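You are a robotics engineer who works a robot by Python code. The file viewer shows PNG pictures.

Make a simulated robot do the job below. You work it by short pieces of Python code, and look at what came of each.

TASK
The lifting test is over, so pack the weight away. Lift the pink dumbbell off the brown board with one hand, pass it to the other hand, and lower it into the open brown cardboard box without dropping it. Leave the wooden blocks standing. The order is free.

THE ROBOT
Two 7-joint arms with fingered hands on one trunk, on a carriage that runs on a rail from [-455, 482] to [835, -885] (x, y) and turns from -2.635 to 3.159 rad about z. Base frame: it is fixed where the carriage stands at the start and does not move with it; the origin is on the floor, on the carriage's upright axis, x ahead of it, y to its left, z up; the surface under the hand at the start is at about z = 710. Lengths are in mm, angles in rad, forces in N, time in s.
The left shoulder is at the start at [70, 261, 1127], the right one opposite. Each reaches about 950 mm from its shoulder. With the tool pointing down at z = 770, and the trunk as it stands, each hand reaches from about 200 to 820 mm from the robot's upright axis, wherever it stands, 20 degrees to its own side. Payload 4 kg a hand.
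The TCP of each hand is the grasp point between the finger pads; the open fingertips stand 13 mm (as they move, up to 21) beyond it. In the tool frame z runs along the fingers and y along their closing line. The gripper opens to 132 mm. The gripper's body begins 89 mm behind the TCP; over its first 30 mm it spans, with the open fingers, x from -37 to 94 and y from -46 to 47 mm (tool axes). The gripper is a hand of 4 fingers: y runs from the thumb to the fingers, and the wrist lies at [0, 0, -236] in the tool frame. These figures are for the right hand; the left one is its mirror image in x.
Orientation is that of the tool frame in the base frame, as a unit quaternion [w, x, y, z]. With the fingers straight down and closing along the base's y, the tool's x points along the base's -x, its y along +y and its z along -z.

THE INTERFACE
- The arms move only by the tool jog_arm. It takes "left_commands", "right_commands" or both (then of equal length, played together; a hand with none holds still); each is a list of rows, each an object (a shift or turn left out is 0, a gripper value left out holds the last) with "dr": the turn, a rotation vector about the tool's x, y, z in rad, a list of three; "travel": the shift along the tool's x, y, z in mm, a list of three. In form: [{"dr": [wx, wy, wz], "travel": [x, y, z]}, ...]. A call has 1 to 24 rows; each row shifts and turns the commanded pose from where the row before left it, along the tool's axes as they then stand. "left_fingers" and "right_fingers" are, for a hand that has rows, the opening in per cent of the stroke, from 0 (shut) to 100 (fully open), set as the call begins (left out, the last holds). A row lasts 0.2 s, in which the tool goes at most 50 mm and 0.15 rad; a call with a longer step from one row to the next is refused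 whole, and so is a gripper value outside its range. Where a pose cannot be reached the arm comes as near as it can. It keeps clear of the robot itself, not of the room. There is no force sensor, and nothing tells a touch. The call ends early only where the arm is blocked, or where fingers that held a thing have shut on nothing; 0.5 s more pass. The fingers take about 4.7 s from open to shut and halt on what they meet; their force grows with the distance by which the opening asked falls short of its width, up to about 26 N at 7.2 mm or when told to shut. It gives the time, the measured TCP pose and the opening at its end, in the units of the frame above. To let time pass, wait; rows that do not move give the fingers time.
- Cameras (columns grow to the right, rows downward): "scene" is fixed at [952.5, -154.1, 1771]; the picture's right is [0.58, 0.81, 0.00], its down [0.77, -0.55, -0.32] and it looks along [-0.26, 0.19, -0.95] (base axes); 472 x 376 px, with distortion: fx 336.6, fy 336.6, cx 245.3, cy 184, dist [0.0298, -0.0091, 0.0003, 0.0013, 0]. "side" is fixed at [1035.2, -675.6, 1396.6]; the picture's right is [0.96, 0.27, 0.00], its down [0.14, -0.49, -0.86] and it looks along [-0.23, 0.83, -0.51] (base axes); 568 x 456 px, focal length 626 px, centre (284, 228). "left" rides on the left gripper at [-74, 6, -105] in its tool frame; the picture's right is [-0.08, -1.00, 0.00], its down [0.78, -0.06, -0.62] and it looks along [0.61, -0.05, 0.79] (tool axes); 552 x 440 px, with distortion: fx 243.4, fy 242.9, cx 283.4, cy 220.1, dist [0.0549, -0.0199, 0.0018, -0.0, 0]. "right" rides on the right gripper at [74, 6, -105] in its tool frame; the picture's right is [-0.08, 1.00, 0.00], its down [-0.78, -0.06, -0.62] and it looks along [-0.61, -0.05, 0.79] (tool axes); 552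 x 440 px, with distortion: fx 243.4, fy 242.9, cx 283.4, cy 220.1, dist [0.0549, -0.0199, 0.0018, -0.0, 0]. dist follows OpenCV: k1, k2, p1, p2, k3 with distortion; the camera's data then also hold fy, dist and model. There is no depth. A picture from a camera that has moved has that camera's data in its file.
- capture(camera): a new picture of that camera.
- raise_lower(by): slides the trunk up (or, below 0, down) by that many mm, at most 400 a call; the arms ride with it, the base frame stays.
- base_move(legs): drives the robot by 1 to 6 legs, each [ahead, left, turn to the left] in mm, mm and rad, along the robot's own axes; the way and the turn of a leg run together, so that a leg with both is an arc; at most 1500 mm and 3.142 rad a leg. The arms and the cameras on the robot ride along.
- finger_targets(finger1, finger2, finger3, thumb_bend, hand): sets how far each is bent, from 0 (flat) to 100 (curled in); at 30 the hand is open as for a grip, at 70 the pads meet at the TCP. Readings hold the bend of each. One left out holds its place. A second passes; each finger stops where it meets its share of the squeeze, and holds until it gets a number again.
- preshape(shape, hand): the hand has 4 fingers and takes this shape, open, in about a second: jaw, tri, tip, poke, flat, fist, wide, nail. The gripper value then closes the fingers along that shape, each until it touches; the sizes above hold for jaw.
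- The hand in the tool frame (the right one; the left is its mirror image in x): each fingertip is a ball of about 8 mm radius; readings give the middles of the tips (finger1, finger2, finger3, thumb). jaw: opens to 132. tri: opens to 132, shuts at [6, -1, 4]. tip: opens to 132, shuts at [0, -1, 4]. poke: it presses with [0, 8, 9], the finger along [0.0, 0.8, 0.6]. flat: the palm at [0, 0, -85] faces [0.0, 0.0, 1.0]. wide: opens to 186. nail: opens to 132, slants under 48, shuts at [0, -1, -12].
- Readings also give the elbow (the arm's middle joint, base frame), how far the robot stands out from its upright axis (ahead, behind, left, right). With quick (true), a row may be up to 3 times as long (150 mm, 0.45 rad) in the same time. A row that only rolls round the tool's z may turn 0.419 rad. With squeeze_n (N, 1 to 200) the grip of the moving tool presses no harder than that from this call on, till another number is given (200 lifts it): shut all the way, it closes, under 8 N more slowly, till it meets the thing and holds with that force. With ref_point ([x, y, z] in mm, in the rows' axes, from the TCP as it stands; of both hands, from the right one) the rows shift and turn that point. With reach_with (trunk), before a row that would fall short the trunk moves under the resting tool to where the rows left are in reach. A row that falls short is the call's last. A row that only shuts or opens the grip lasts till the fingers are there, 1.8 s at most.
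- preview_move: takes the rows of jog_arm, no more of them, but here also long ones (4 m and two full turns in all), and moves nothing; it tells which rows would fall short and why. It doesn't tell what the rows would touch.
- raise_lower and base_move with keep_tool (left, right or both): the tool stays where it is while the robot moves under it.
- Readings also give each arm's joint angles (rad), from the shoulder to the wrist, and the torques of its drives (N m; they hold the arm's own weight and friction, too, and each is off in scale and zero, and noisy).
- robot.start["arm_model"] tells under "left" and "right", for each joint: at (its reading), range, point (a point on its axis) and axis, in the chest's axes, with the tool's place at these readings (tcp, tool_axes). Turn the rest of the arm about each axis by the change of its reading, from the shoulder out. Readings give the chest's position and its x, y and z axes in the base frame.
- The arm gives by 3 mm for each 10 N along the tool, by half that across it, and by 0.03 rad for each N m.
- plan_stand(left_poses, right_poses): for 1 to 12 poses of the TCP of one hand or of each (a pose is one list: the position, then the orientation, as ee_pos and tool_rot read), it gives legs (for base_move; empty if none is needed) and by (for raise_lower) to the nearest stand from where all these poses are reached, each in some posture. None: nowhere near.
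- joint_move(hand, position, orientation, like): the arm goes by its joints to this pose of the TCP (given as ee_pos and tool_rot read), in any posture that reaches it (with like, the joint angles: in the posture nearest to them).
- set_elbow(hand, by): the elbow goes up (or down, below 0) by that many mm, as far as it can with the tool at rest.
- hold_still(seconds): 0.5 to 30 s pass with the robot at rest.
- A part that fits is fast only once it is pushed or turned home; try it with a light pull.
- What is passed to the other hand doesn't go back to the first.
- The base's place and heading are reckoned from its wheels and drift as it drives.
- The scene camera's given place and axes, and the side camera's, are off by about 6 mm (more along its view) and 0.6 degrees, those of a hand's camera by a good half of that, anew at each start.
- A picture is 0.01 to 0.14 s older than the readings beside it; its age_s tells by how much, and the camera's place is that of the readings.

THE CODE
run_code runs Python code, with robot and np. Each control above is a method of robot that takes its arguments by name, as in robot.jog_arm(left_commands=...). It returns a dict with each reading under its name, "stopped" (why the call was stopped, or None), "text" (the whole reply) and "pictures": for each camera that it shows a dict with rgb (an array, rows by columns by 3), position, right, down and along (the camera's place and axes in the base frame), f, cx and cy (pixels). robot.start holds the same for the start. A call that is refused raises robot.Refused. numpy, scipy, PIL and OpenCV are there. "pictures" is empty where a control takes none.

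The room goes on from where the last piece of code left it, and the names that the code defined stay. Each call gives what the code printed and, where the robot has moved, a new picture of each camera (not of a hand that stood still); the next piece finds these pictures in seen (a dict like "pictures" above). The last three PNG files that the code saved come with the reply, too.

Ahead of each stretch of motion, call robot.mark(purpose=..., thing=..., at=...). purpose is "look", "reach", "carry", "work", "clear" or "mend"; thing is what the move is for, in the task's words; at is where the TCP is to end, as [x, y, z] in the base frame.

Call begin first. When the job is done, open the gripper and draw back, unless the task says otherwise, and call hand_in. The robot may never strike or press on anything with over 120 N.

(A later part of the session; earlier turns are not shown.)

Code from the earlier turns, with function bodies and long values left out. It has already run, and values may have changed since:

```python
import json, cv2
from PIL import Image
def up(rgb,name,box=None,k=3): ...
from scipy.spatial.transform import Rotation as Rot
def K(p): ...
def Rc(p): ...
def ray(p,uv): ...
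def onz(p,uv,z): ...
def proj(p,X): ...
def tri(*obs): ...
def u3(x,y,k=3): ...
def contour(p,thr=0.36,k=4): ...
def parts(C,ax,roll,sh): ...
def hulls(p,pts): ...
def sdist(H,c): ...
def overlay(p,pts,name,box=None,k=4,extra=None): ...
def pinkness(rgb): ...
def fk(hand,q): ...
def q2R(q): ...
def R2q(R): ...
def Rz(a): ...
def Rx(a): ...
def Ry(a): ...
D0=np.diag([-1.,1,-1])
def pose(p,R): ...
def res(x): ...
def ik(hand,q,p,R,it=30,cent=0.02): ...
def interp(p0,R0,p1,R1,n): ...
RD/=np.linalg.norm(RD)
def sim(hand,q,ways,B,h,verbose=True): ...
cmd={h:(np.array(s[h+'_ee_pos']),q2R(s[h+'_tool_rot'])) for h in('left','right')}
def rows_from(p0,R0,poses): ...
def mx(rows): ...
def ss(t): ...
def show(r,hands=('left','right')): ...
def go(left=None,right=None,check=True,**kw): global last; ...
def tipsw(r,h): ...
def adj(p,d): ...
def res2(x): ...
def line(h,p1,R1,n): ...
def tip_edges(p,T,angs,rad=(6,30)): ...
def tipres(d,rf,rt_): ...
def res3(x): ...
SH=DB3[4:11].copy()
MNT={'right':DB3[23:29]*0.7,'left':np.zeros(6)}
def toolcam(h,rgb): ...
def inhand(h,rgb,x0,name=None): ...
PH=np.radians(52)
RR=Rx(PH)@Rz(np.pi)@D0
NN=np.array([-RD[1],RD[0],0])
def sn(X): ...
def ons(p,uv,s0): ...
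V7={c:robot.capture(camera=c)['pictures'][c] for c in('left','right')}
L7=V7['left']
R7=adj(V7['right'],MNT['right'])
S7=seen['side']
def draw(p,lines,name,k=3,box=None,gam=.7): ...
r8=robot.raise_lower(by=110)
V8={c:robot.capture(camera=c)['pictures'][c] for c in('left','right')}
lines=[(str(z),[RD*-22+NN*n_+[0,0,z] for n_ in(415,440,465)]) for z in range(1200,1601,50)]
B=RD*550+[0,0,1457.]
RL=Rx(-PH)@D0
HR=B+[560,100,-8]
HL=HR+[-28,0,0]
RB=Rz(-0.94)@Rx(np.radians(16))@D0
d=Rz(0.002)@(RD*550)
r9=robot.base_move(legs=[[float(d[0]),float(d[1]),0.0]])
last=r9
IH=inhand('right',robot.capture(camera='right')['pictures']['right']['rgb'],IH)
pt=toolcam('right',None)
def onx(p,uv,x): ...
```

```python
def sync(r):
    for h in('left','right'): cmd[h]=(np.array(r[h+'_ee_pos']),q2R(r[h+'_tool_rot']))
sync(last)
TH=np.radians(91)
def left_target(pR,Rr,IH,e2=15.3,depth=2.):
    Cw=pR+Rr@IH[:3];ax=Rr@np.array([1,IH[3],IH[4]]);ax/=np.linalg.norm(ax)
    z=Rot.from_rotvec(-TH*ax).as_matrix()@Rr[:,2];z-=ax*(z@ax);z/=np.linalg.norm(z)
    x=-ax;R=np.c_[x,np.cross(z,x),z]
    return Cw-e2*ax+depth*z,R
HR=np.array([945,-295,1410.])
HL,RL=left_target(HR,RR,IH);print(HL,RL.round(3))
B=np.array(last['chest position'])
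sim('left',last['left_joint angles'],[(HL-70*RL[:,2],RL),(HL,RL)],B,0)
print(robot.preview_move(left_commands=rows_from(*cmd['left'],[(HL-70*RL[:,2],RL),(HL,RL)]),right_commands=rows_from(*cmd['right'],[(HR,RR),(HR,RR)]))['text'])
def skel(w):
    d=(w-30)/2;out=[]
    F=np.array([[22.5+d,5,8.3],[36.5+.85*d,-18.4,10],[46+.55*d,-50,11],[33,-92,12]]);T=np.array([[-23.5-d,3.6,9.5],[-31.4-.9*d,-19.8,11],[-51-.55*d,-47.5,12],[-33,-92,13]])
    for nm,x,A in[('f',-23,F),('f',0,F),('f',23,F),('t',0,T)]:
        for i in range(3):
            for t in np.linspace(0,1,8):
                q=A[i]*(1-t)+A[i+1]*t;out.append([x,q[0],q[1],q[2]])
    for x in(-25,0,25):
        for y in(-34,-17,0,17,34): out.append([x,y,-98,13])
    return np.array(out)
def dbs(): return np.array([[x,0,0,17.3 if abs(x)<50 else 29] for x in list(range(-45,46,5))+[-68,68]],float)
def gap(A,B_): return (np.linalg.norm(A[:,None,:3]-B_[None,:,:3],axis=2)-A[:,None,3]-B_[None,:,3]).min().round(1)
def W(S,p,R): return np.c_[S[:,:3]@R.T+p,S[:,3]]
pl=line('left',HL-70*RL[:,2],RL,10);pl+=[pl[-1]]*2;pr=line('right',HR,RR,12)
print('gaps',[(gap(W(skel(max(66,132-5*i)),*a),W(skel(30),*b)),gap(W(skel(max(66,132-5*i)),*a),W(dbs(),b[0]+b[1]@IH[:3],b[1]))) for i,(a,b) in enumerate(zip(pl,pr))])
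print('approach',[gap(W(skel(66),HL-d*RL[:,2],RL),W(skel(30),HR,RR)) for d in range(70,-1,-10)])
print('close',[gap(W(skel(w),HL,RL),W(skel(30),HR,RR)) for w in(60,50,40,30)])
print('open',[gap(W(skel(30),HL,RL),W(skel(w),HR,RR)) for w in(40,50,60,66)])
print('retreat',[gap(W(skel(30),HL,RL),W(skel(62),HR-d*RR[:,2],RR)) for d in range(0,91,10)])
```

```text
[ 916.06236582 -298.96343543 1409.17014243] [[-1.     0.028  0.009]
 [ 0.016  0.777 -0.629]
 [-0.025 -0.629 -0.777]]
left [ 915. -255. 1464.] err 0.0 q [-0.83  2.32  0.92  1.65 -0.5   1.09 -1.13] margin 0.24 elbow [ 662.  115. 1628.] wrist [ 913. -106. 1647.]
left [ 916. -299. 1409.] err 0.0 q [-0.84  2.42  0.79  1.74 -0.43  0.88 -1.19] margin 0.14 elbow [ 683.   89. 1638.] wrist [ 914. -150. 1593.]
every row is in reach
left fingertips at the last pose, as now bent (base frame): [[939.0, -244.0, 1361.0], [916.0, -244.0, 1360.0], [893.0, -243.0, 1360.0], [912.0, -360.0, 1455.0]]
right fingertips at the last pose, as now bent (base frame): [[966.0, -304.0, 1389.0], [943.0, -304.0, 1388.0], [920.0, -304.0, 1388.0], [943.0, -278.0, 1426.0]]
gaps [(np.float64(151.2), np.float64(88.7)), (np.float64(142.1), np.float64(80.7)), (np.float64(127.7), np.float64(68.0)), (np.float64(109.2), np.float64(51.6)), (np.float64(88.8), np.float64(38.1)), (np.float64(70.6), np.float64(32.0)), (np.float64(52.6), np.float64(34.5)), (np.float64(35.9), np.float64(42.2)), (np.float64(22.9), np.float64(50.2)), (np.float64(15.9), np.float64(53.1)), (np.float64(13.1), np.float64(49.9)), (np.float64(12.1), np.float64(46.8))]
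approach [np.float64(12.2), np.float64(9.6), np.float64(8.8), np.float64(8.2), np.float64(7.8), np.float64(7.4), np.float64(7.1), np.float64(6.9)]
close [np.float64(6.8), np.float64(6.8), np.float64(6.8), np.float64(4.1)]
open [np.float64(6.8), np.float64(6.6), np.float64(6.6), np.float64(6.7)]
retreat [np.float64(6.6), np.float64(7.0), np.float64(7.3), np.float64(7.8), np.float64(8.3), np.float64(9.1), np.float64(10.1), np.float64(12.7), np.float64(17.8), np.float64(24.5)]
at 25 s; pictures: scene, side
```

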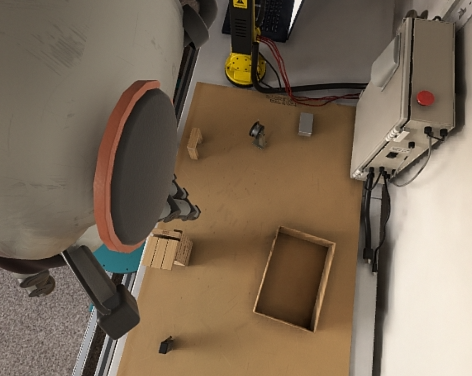

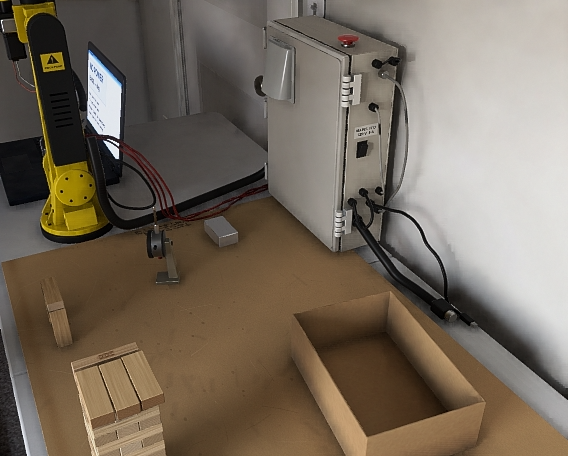

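```python
HR=np.array([945,-290,1392.]);TH=np.radians(90)
HL,RL=left_target(HR,RR,IH)
pl=line('left',HL-75*RL[:,2],RL,11);pl+=[pl[-1]]*1;pr=line('right',HR,RR,12)
print('gaps',min((gap(W(skel(max(66,132-5*i)),*a),W(skel(30),*b))) for i,(a,b) in enumerate(zip(pl,pr))),min(gap(W(skel(max(66,132-5*i)),*a),W(dbs(),b[0]+b[1]@IH[:3],b[1])) for i,(a,b) in enumerate(zip(pl,pr))))
t=robot.preview_move(left_commands=rows_from(*cmd['left'],[(HL-75*RL[:,2],RL),(HL,RL)]),right_commands=rows_from(*cmd['right'],[(HR,RR),(HR,RR)]))['text'];print(t)
if t.startswith('every row'):
    robot.mark(purpose='carry',thing='pink dumbbell, to pass to the left hand',at=[945.,-290.,1000.])
    r10=go(left=pl,right=pr,left_fingers=50)
    if r10 and not r10['stopped']:
        r11=robot.raise_lower(by=-392);last=r11;show(r11)
        V11={c:robot.capture(camera=c)['pictures'][c] for c in('left','right')}
        IH=inhand('right',V11['right']['rgb'],IH)
        def dbw(r,h,IH):
            R=q2R(r[h+'_tool_rot']);return [q@R.T+r[h+'_ee_pos'] for q in parts(IH[:3],np.array([1,IH[3],IH[4]]),IH[5],SH)]
        overlay(V11['left'],dbw(r11,'right',IH),'a.png',None,3,extra=np.vstack([tipsw(r11,'left'),tipsw(r11,'right')]))
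```

```text
gaps 14.0 31.1
every row is in reach
left fingertips at the last pose, as now bent (base frame): [[939.0, -238.0, 1344.0], [916.0, -238.0, 1343.0], [893.0, -237.0, 1343.0], [912.0, -355.0, 1436.0]]
right fingertips at the last pose, as now bent (base frame): [[966.0, -299.0, 1371.0], [943.0, -299.0, 1370.0], [920.0, -299.0, 1370.0], [943.0, -273.0, 1408.0]]
left max step (np.float64(12.4), np.float64(0.09))
right max step (np.float64(17.2), np.float64(0.001))
t 28.3 stopped None chest [378.7, -399.0, 1457.5] base [378.6, -400.9, 0.002]
left [912.8, -247.7, 1451.6] [0.01, 0.013, 0.946, -0.324] w 66.2 bend [50.0, 50.0, 50.0, 50.0]
  tips [[-23.0, 40.7, 4.9], [-0.7, 40.8, 4.6], [23.2, 40.8, 4.2], [0.2, -42.7, 4.5]]
  q [-0.885, 2.292, 0.99, 1.66, -0.586, 1.117, -1.08] tau [19.4, 6.57, 8.44, -3.57, 0.98, -0.48, 0.04] elbow [662.1, 125.0, 1613.5]
right [943.6, -288.8, 1392.0] [-0.439, 0.899, 0.002, 0.001] w 28.2 bend [62.0, 61.0, 61.0, 62.0]
  tips [[23.3, 22.1, 4.9], [-0.3, 21.9, 4.7], [-22.6, 23.4, 4.8], [-0.1, -23.5, 3.6]]
  q [1.356, 0.295, -1.072, 1.415, -1.393, 1.171, -0.565] tau [38.06, -0.6, 12.55, 1.26, 2.14, -2.55, -0.03] elbow [806.6, -741.8, 1396.5]
t 33.7 stopped None chest [378.4, -399.2, 1065.8] base [378.5, -401.0, 0.002]
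left [911.9, -247.2, 1061.3] [0.01, 0.013, 0.946, -0.324] w 66.2 bend [50.0, 50.0, 50.0, 50.0]
  tips [[-23.0, 40.7, 4.9], [-0.7, 40.8, 4.6], [23.2, 40.8, 4.2], [0.2, -42.7, 4.5]]
  q [-0.878, 2.295, 0.981, 1.658, -0.578, 1.115, -1.086] tau [17.73, 5.59, 8.68, -3.67, 1.01, -0.49, -0.02] elbow [662.6, 124.9, 1222.2]
right [942.9, -288.5, 1001.0] [-0.438, 0.899, 0.001, 0.001] w 28.2 bend [62.0, 61.0, 61.0, 62.0]
  tips [[23.3, 22.1, 4.9], [-0.3, 21.9, 4.7], [-22.9, 22.1, 5.4], [-0.1, -23.5, 3.6]]
  q [1.354, 0.293, -1.066, 1.414, -1.395, 1.176, -0.564] tau [38.12, -1.5, 12.58, 1.68, 2.07, -2.66, -0.05] elbow [804.9, -740.4, 1000.3]
right in hand [-13.448   0.416  -3.647  -0.003  -0.015  -0.069] med res 1.14
at 34 s; pictures: scene, right, left, side, a.png
```

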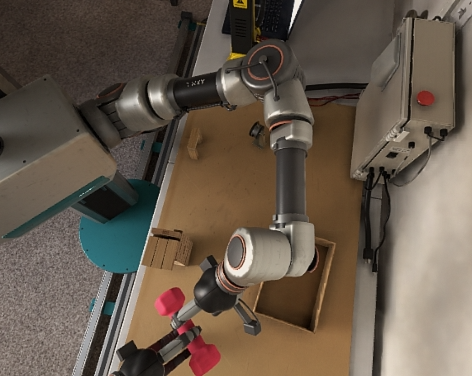

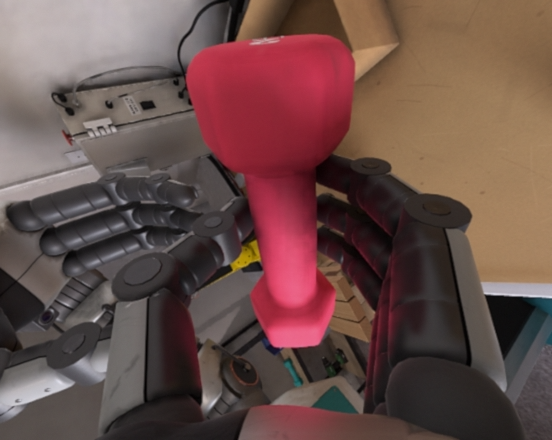

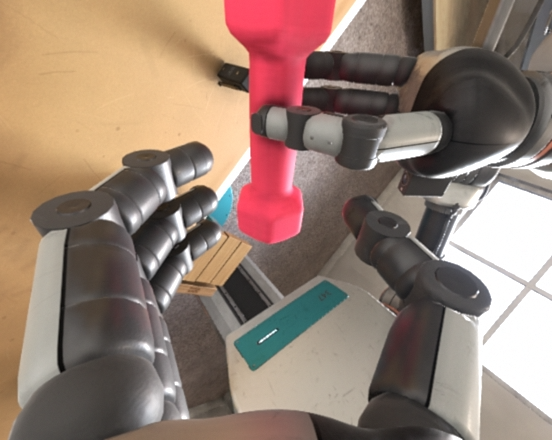

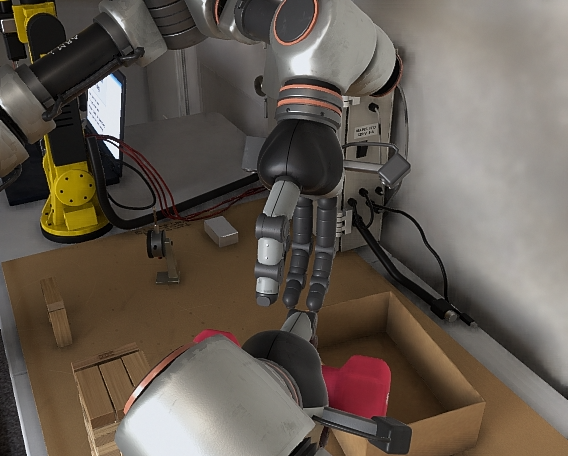

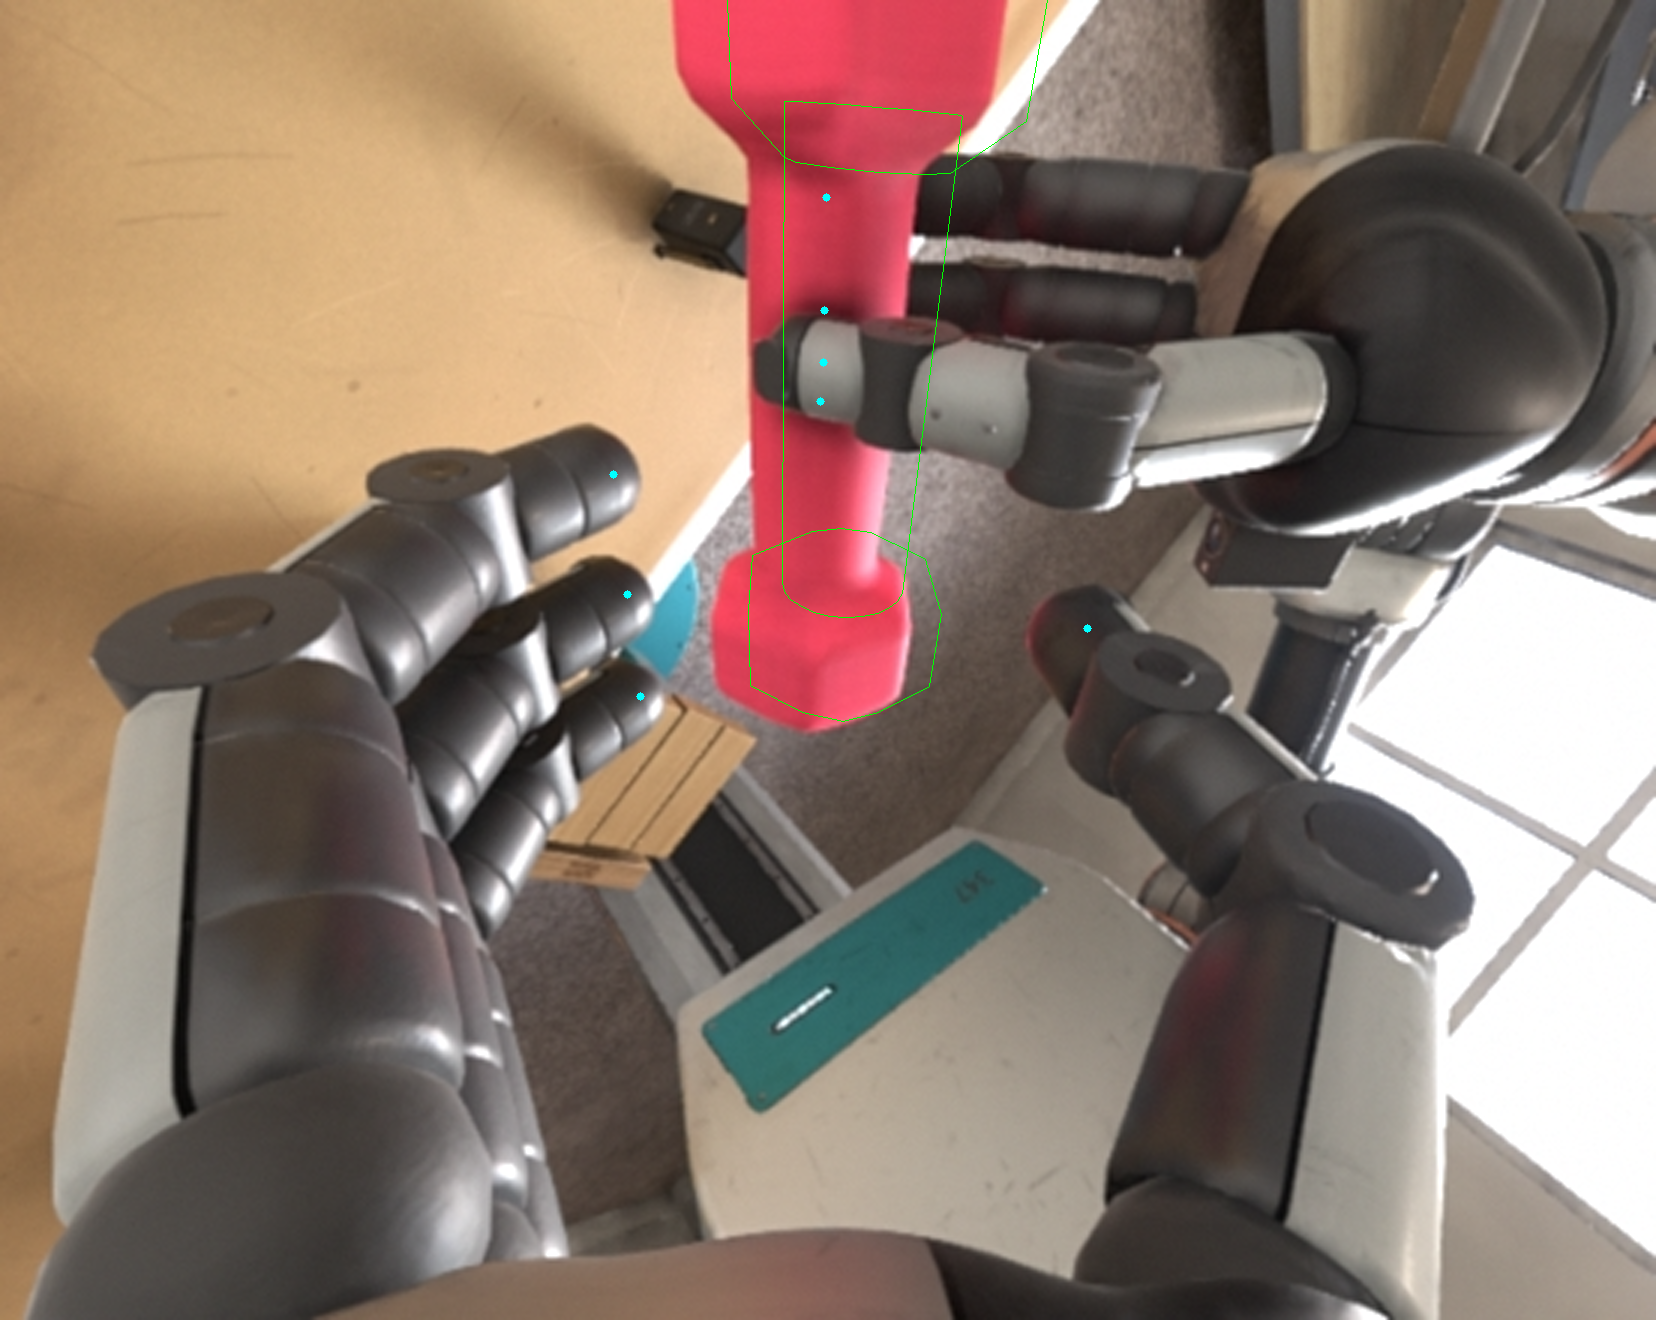

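```python
sync(last)
SH=SH*1.025;MNT['right']=np.array([0,-.5,1.,0,-.005,0]);MNT['left']=np.array([2.2,0,0,0,0,0.])
IH=inhand('right',V11['right']['rgb'],IH)
IHc=np.array([-14.7,0,1,-.006,-.022,IH[5]])
HL,RL=left_target(*cmd['right'],IHc,e2=14.8,depth=3)
print(HL,RL.round(3),'delta in tool',cmd['left'][1].T@(HL-cmd['left'][0]))
p0,R0=cmd['left'];d=RL.T@(HL-p0);rv=Rot.from_matrix(RL@R0.T).as_rotvec();n=9
pl=[(p0+RL@(d*[ss(2*t),ss(2*t),ss(t)]),Rot.from_rotvec(rv*ss(2*t)).as_matrix()@R0) for t in np.arange(1,n+1)/n]
print([gap(W(skel(66),*a),W(skel(30),*cmd['right'])) for a in pl],gap(W(skel(30),HL,RL),W(skel(30),*cmd['right'])))
robot.mark(purpose='reach',thing='pink dumbbell in the right hand',at=[float(v) for v in HL])
r12=go(left=pl,left_fingers=44)
V12={c:robot.capture(camera=c)['pictures'][c] for c in('left','right','scene')}
IH=inhand('right',V12['right']['rgb'],IH)
Rl=q2R(r12['left_tool_rot']);Rr=q2R(r12['right_tool_rot'])
print('centre in left tool',Rl.T@(r12['right_ee_pos']+Rr@IHc[:3]-r12['left_ee_pos']),'axis',Rl.T@Rr@[1,IHc[3],IHc[4]])
overlay(adj(V12['left'],MNT['left']),dbw(r12,'right',IHc),'a.png',None,3,extra=np.vstack([tipsw(r12,'left'),tipsw(r12,'right')]))
up((255*(V12['right']['rgb']/255.)**.7).astype(np.uint8),'b.png');up(V12['scene']['rgb'],'c.png',(110,260,270,376),7)
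```

```text
right in hand [-18.308   0.18    1.67   -0.003  -0.015  -0.069] med res 1.14
[ 913.43144501 -289.38701534  997.6719039 ] [[-1.     0.023  0.009]
 [ 0.013  0.787 -0.616]
 [-0.021 -0.616 -0.787]] delta in tool [-0.55519158  5.71236013 76.14253019]
[np.float64(14.1), np.float64(11.4), np.float64(9.7), np.float64(8.6), np.float64(7.8), np.float64(7.4), np.float64(7.3), np.float64(6.9), np.float64(6.9)] 6.7
left max step (np.float64(12.6), np.float64(0.003))
t 35.9 stopped None chest [378.2, -399.0, 1066.1] base [378.5, -400.9, 0.002]
left [914.5, -290.8, 995.2] [0.008, 0.008, 0.945, -0.328] w 57.0 bend [53.0, 53.0, 53.0, 52.0]
  tips [[-23.2, 36.1, 5.4], [0.2, 35.4, 5.4], [23.1, 36.2, 4.3], [-0.5, -37.5, 2.8]]
  q [-0.974, 2.358, 0.948, 1.731, -0.607, 0.923, -1.07] tau [19.07, 4.7, 9.16, -2.82, 0.95, -0.52, 0.01] elbow [690.4, 106.7, 1210.7]
right [942.6, -287.8, 999.3] [-0.438, 0.899, 0.001, 0.001] w 28.2 bend [62.0, 61.0, 61.0, 62.0]
  tips [[23.3, 22.1, 4.9], [-0.3, 21.9, 4.7], [-22.9, 22.1, 5.4], [-0.1, -23.5, 3.6]]
  q [1.353, 0.295, -1.068, 1.417, -1.396, 1.175, -0.565] tau [38.36, -1.17, 12.51, 1.47, 2.11, -2.57, 0.01] elbow [804.9, -740.4, 1000.3]
right in hand [-18.347   0.278   1.974  -0.004  -0.02   -0.075] med res 1.38
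centre in left tool [-13.43042695   1.10155307  -4.90945515] axis [-1.00025576 -0.0025994   0.00128699]
at 36 s; pictures: scene, left, side, a.png, b.png, c.png
```

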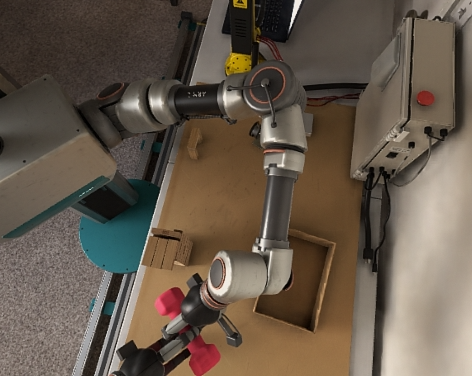

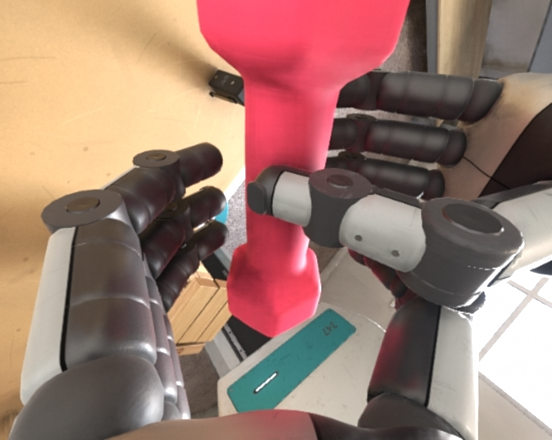

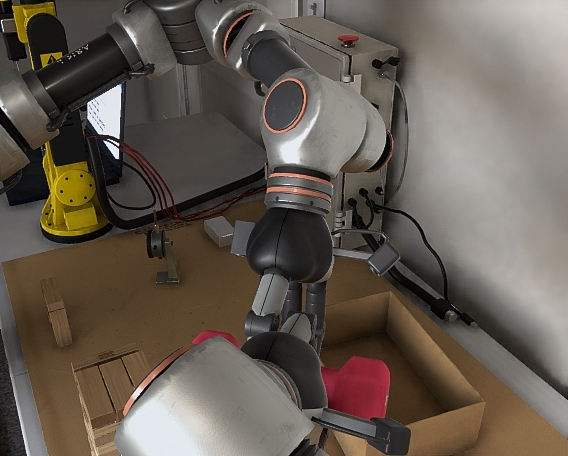

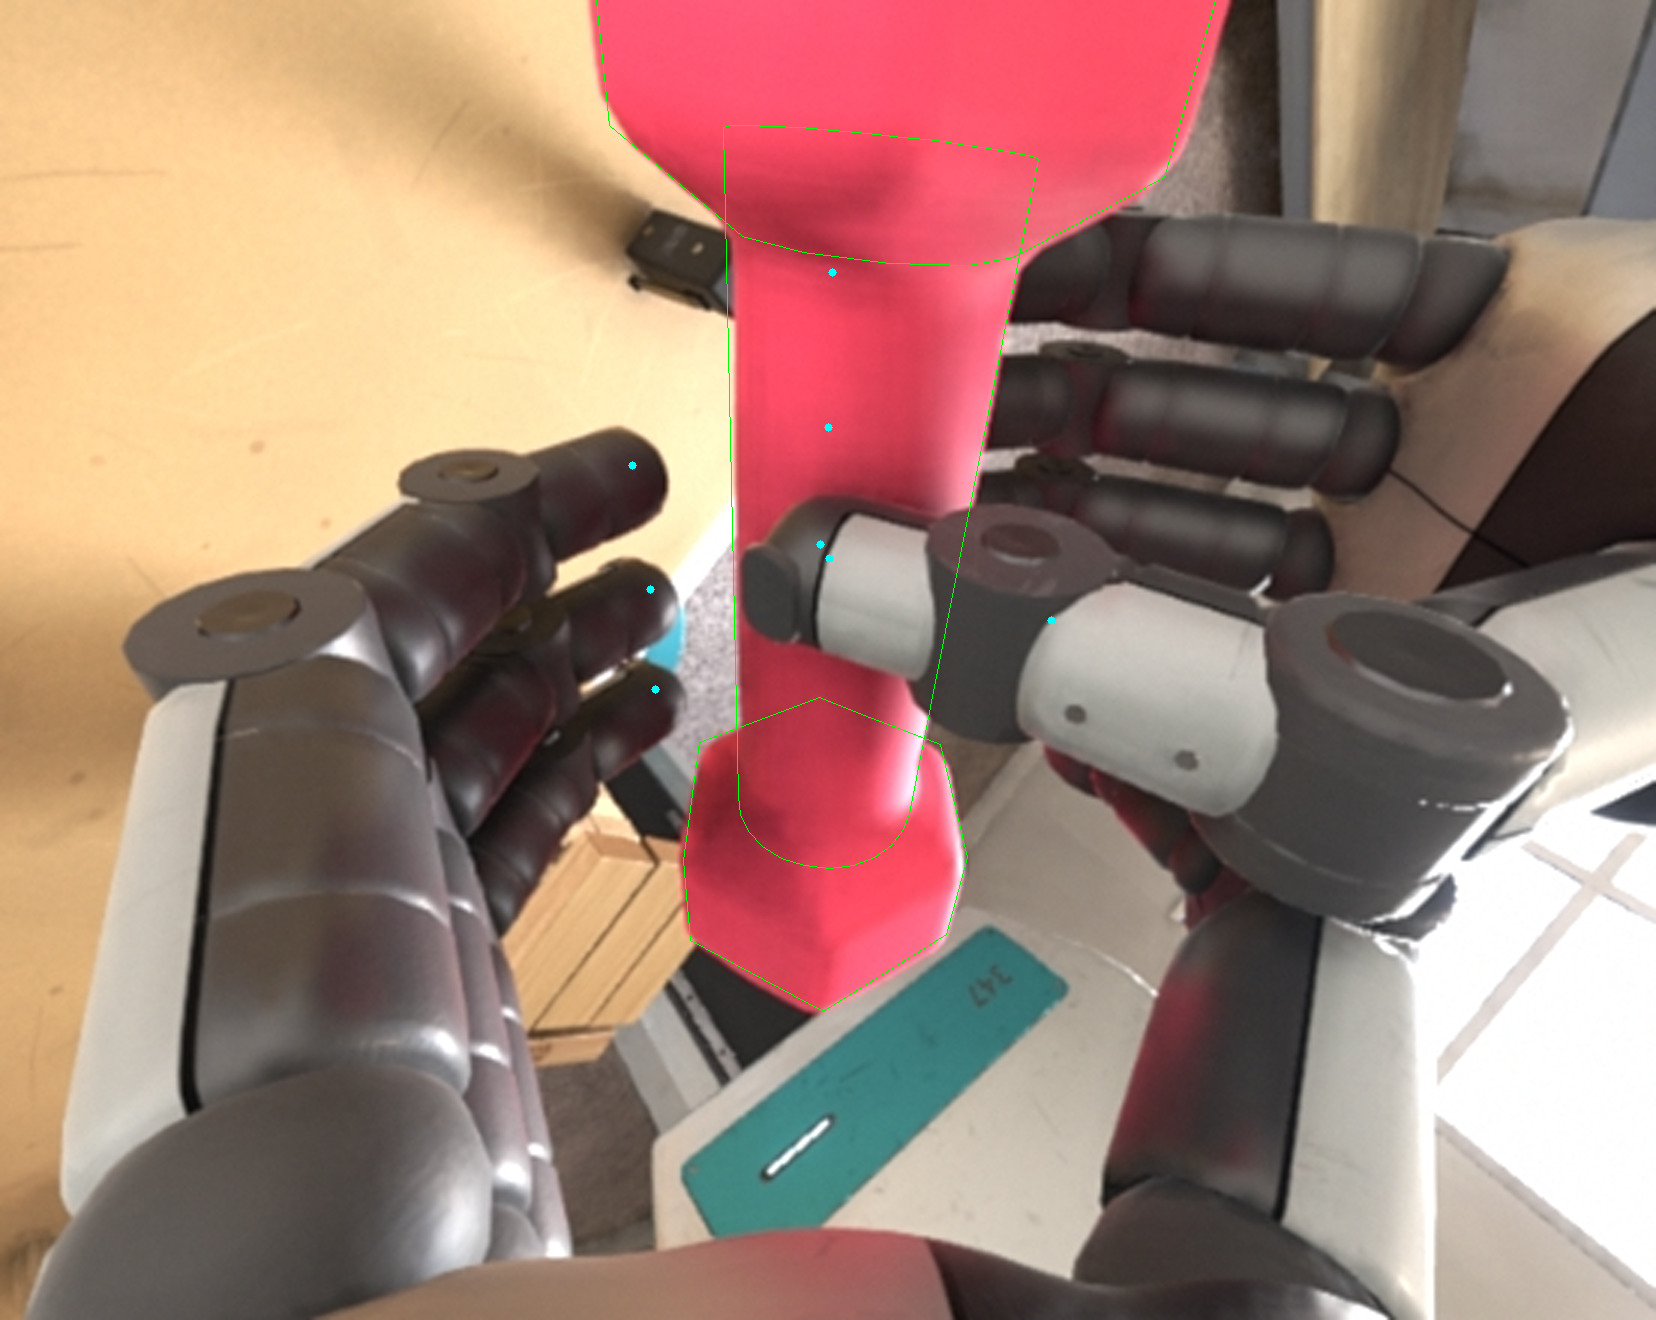

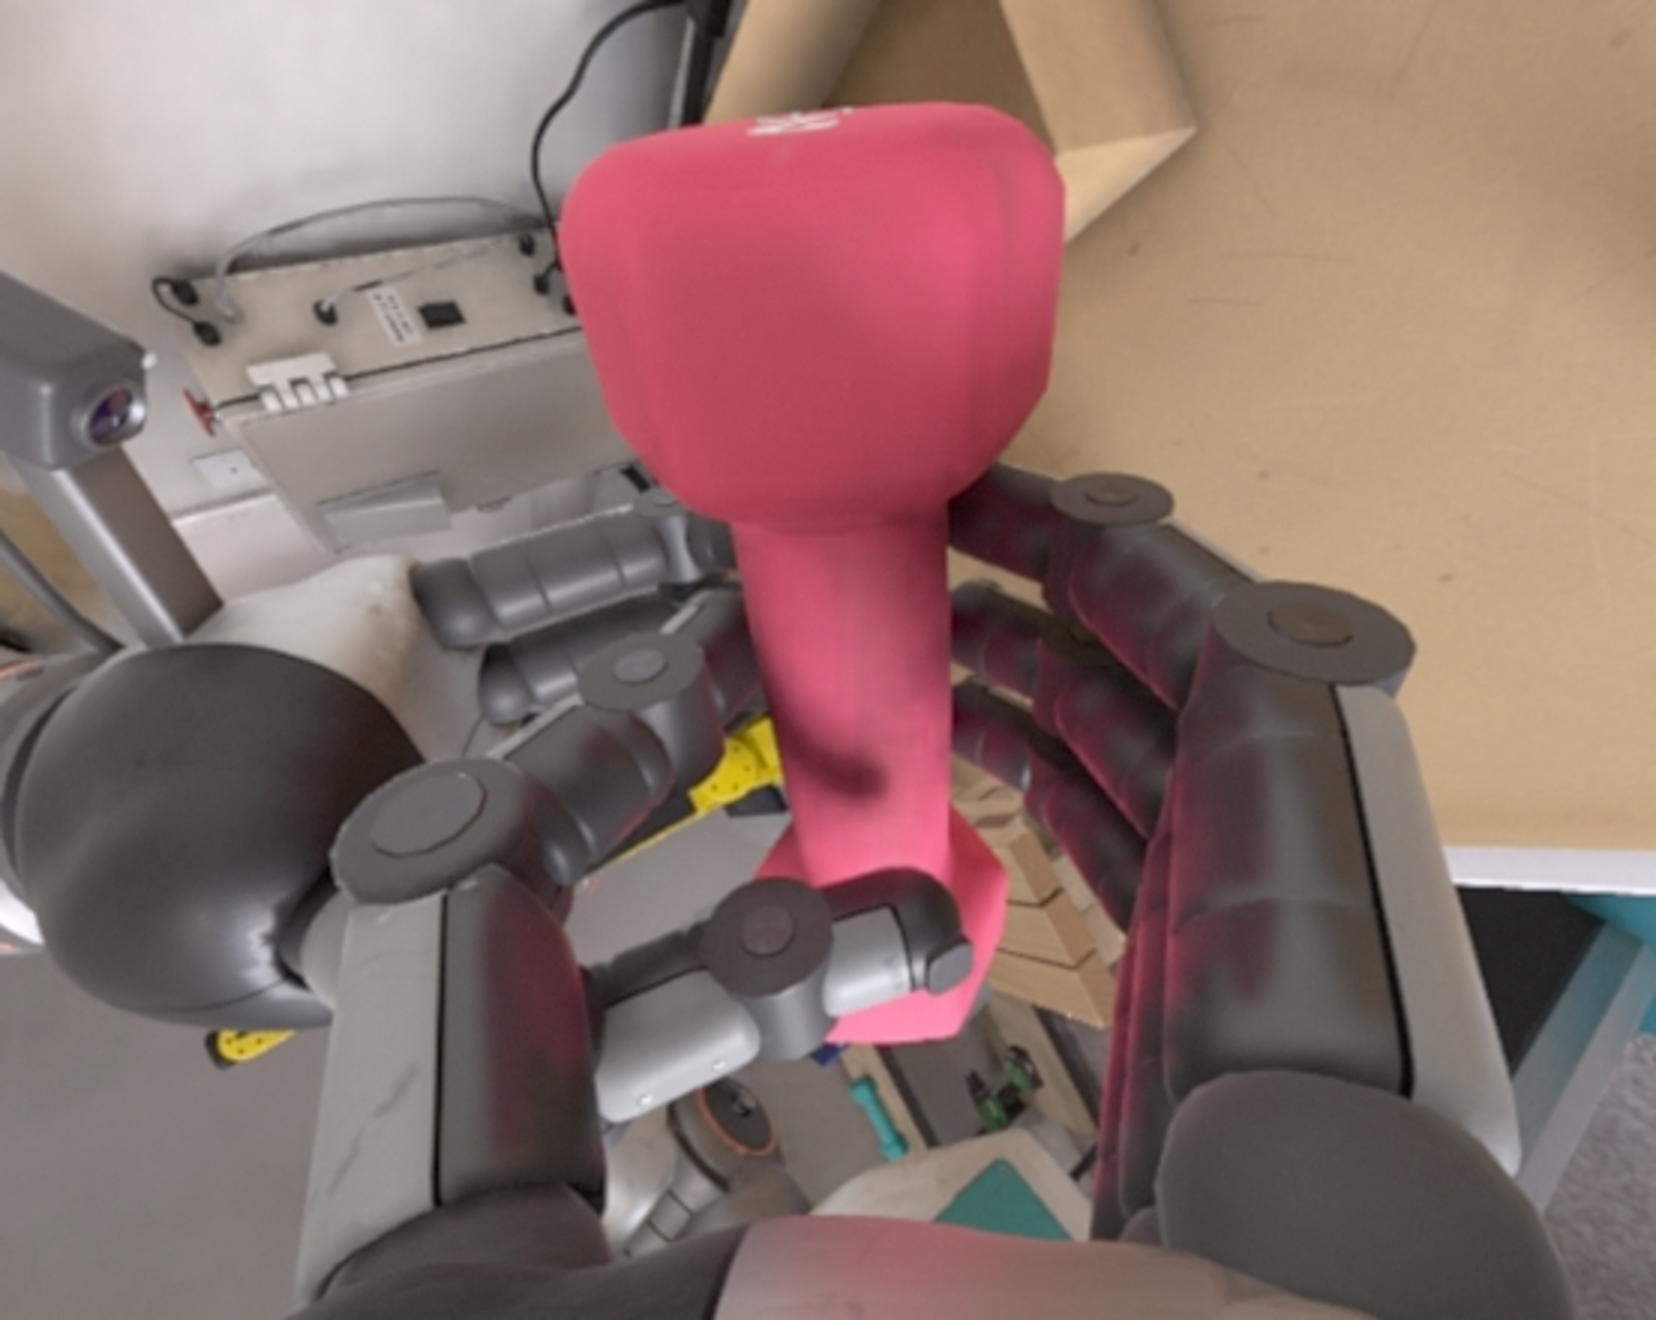

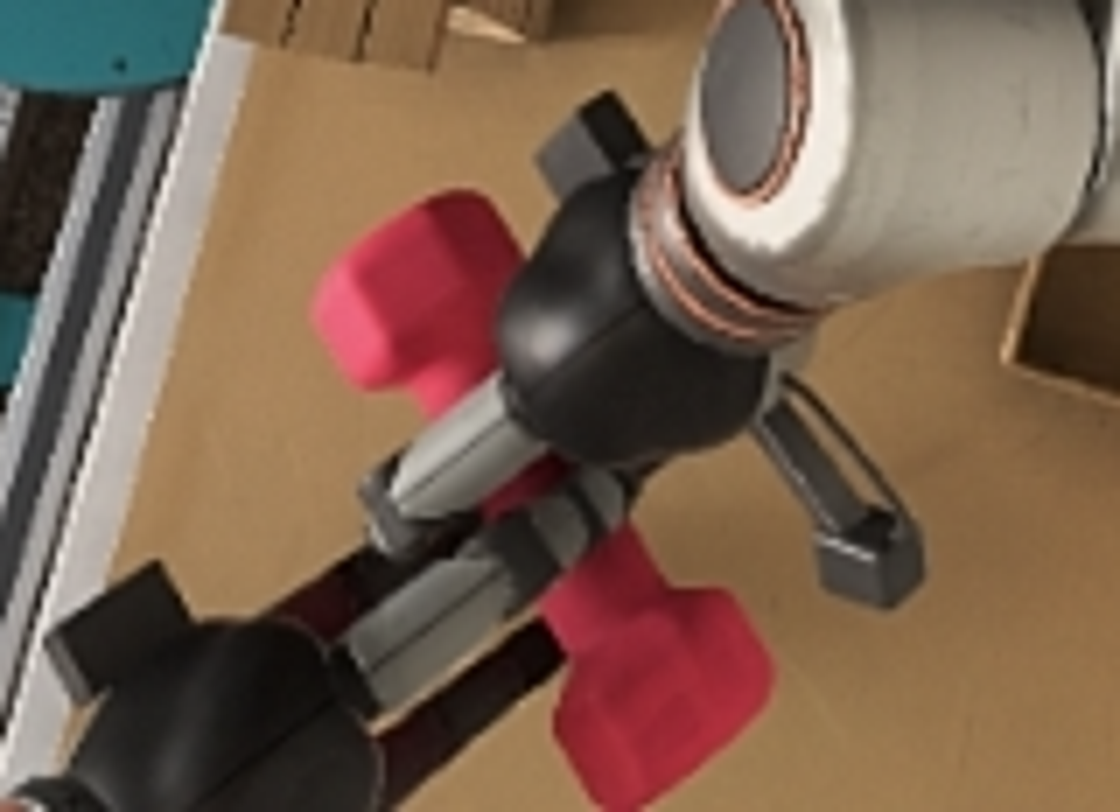

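```python
robot.mark(purpose='reach',thing='pink dumbbell in the right hand',at=[float(v) for v in HL])
r13=go(left=[cmd['left']]*2,left_fingers=0)
V13={c:robot.capture(camera=c)['pictures'][c] for c in('left','right')}
IH=inhand('right',V13['right']['rgb'],IH)
print(np.linalg.norm(tipsw(r13,'left')[:,None]-tipsw(r13,'right')[None],axis=2).round())
up(V13['left']['rgb'],'a.png');up((255*(V13['right']['rgb']/255.)**.7).astype(np.uint8),'b.png')
```

```text
left max step (np.float64(0.0), np.float64(0.0))
t 37.9 stopped None chest [378.2, -399.1, 1066.1] base [378.5, -400.9, 0.002]
left [915.5, -288.8, 995.0] [0.009, 0.007, 0.945, -0.327] w 27.8 bend [63.0, 63.0, 63.0, 61.0]
  tips [[-22.9, 19.6, 4.7], [-0.1, 19.0, 5.4], [22.9, 20.3, 5.0], [0.1, -22.2, 3.5]]
  q [-0.974, 2.358, 0.948, 1.731, -0.609, 0.922, -1.068] tau [20.95, 4.24, 9.43, -3.86, 1.23, -0.54, -0.12] elbow [690.4, 106.7, 1210.7]
right [942.7, -287.9, 999.7] [-0.438, 0.899, 0.0, 0.001] w 28.1 bend [62.0, 62.0, 62.0, 62.0]
  tips [[23.3, 22.1, 4.9], [-0.3, 21.9, 4.7], [-22.9, 22.1, 5.4], [-0.5, -23.3, 3.7]]
  q [1.353, 0.295, -1.068, 1.415, -1.395, 1.176, -0.564] tau [37.87, -1.12, 11.47, 1.08, 1.82, -2.14, -0.1] elbow [804.9, -740.4, 1000.3]
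right in hand [-18.281  -0.429   1.617   0.003  -0.008  -0.049] med res 1.25
[[34. 22. 28. 37.]
 [54. 33. 20. 46.]
 [76. 54. 34. 62.]
 [59. 40. 30. 48.]]
at 38 s; pictures: scene, left, side, a.png, b.png
```

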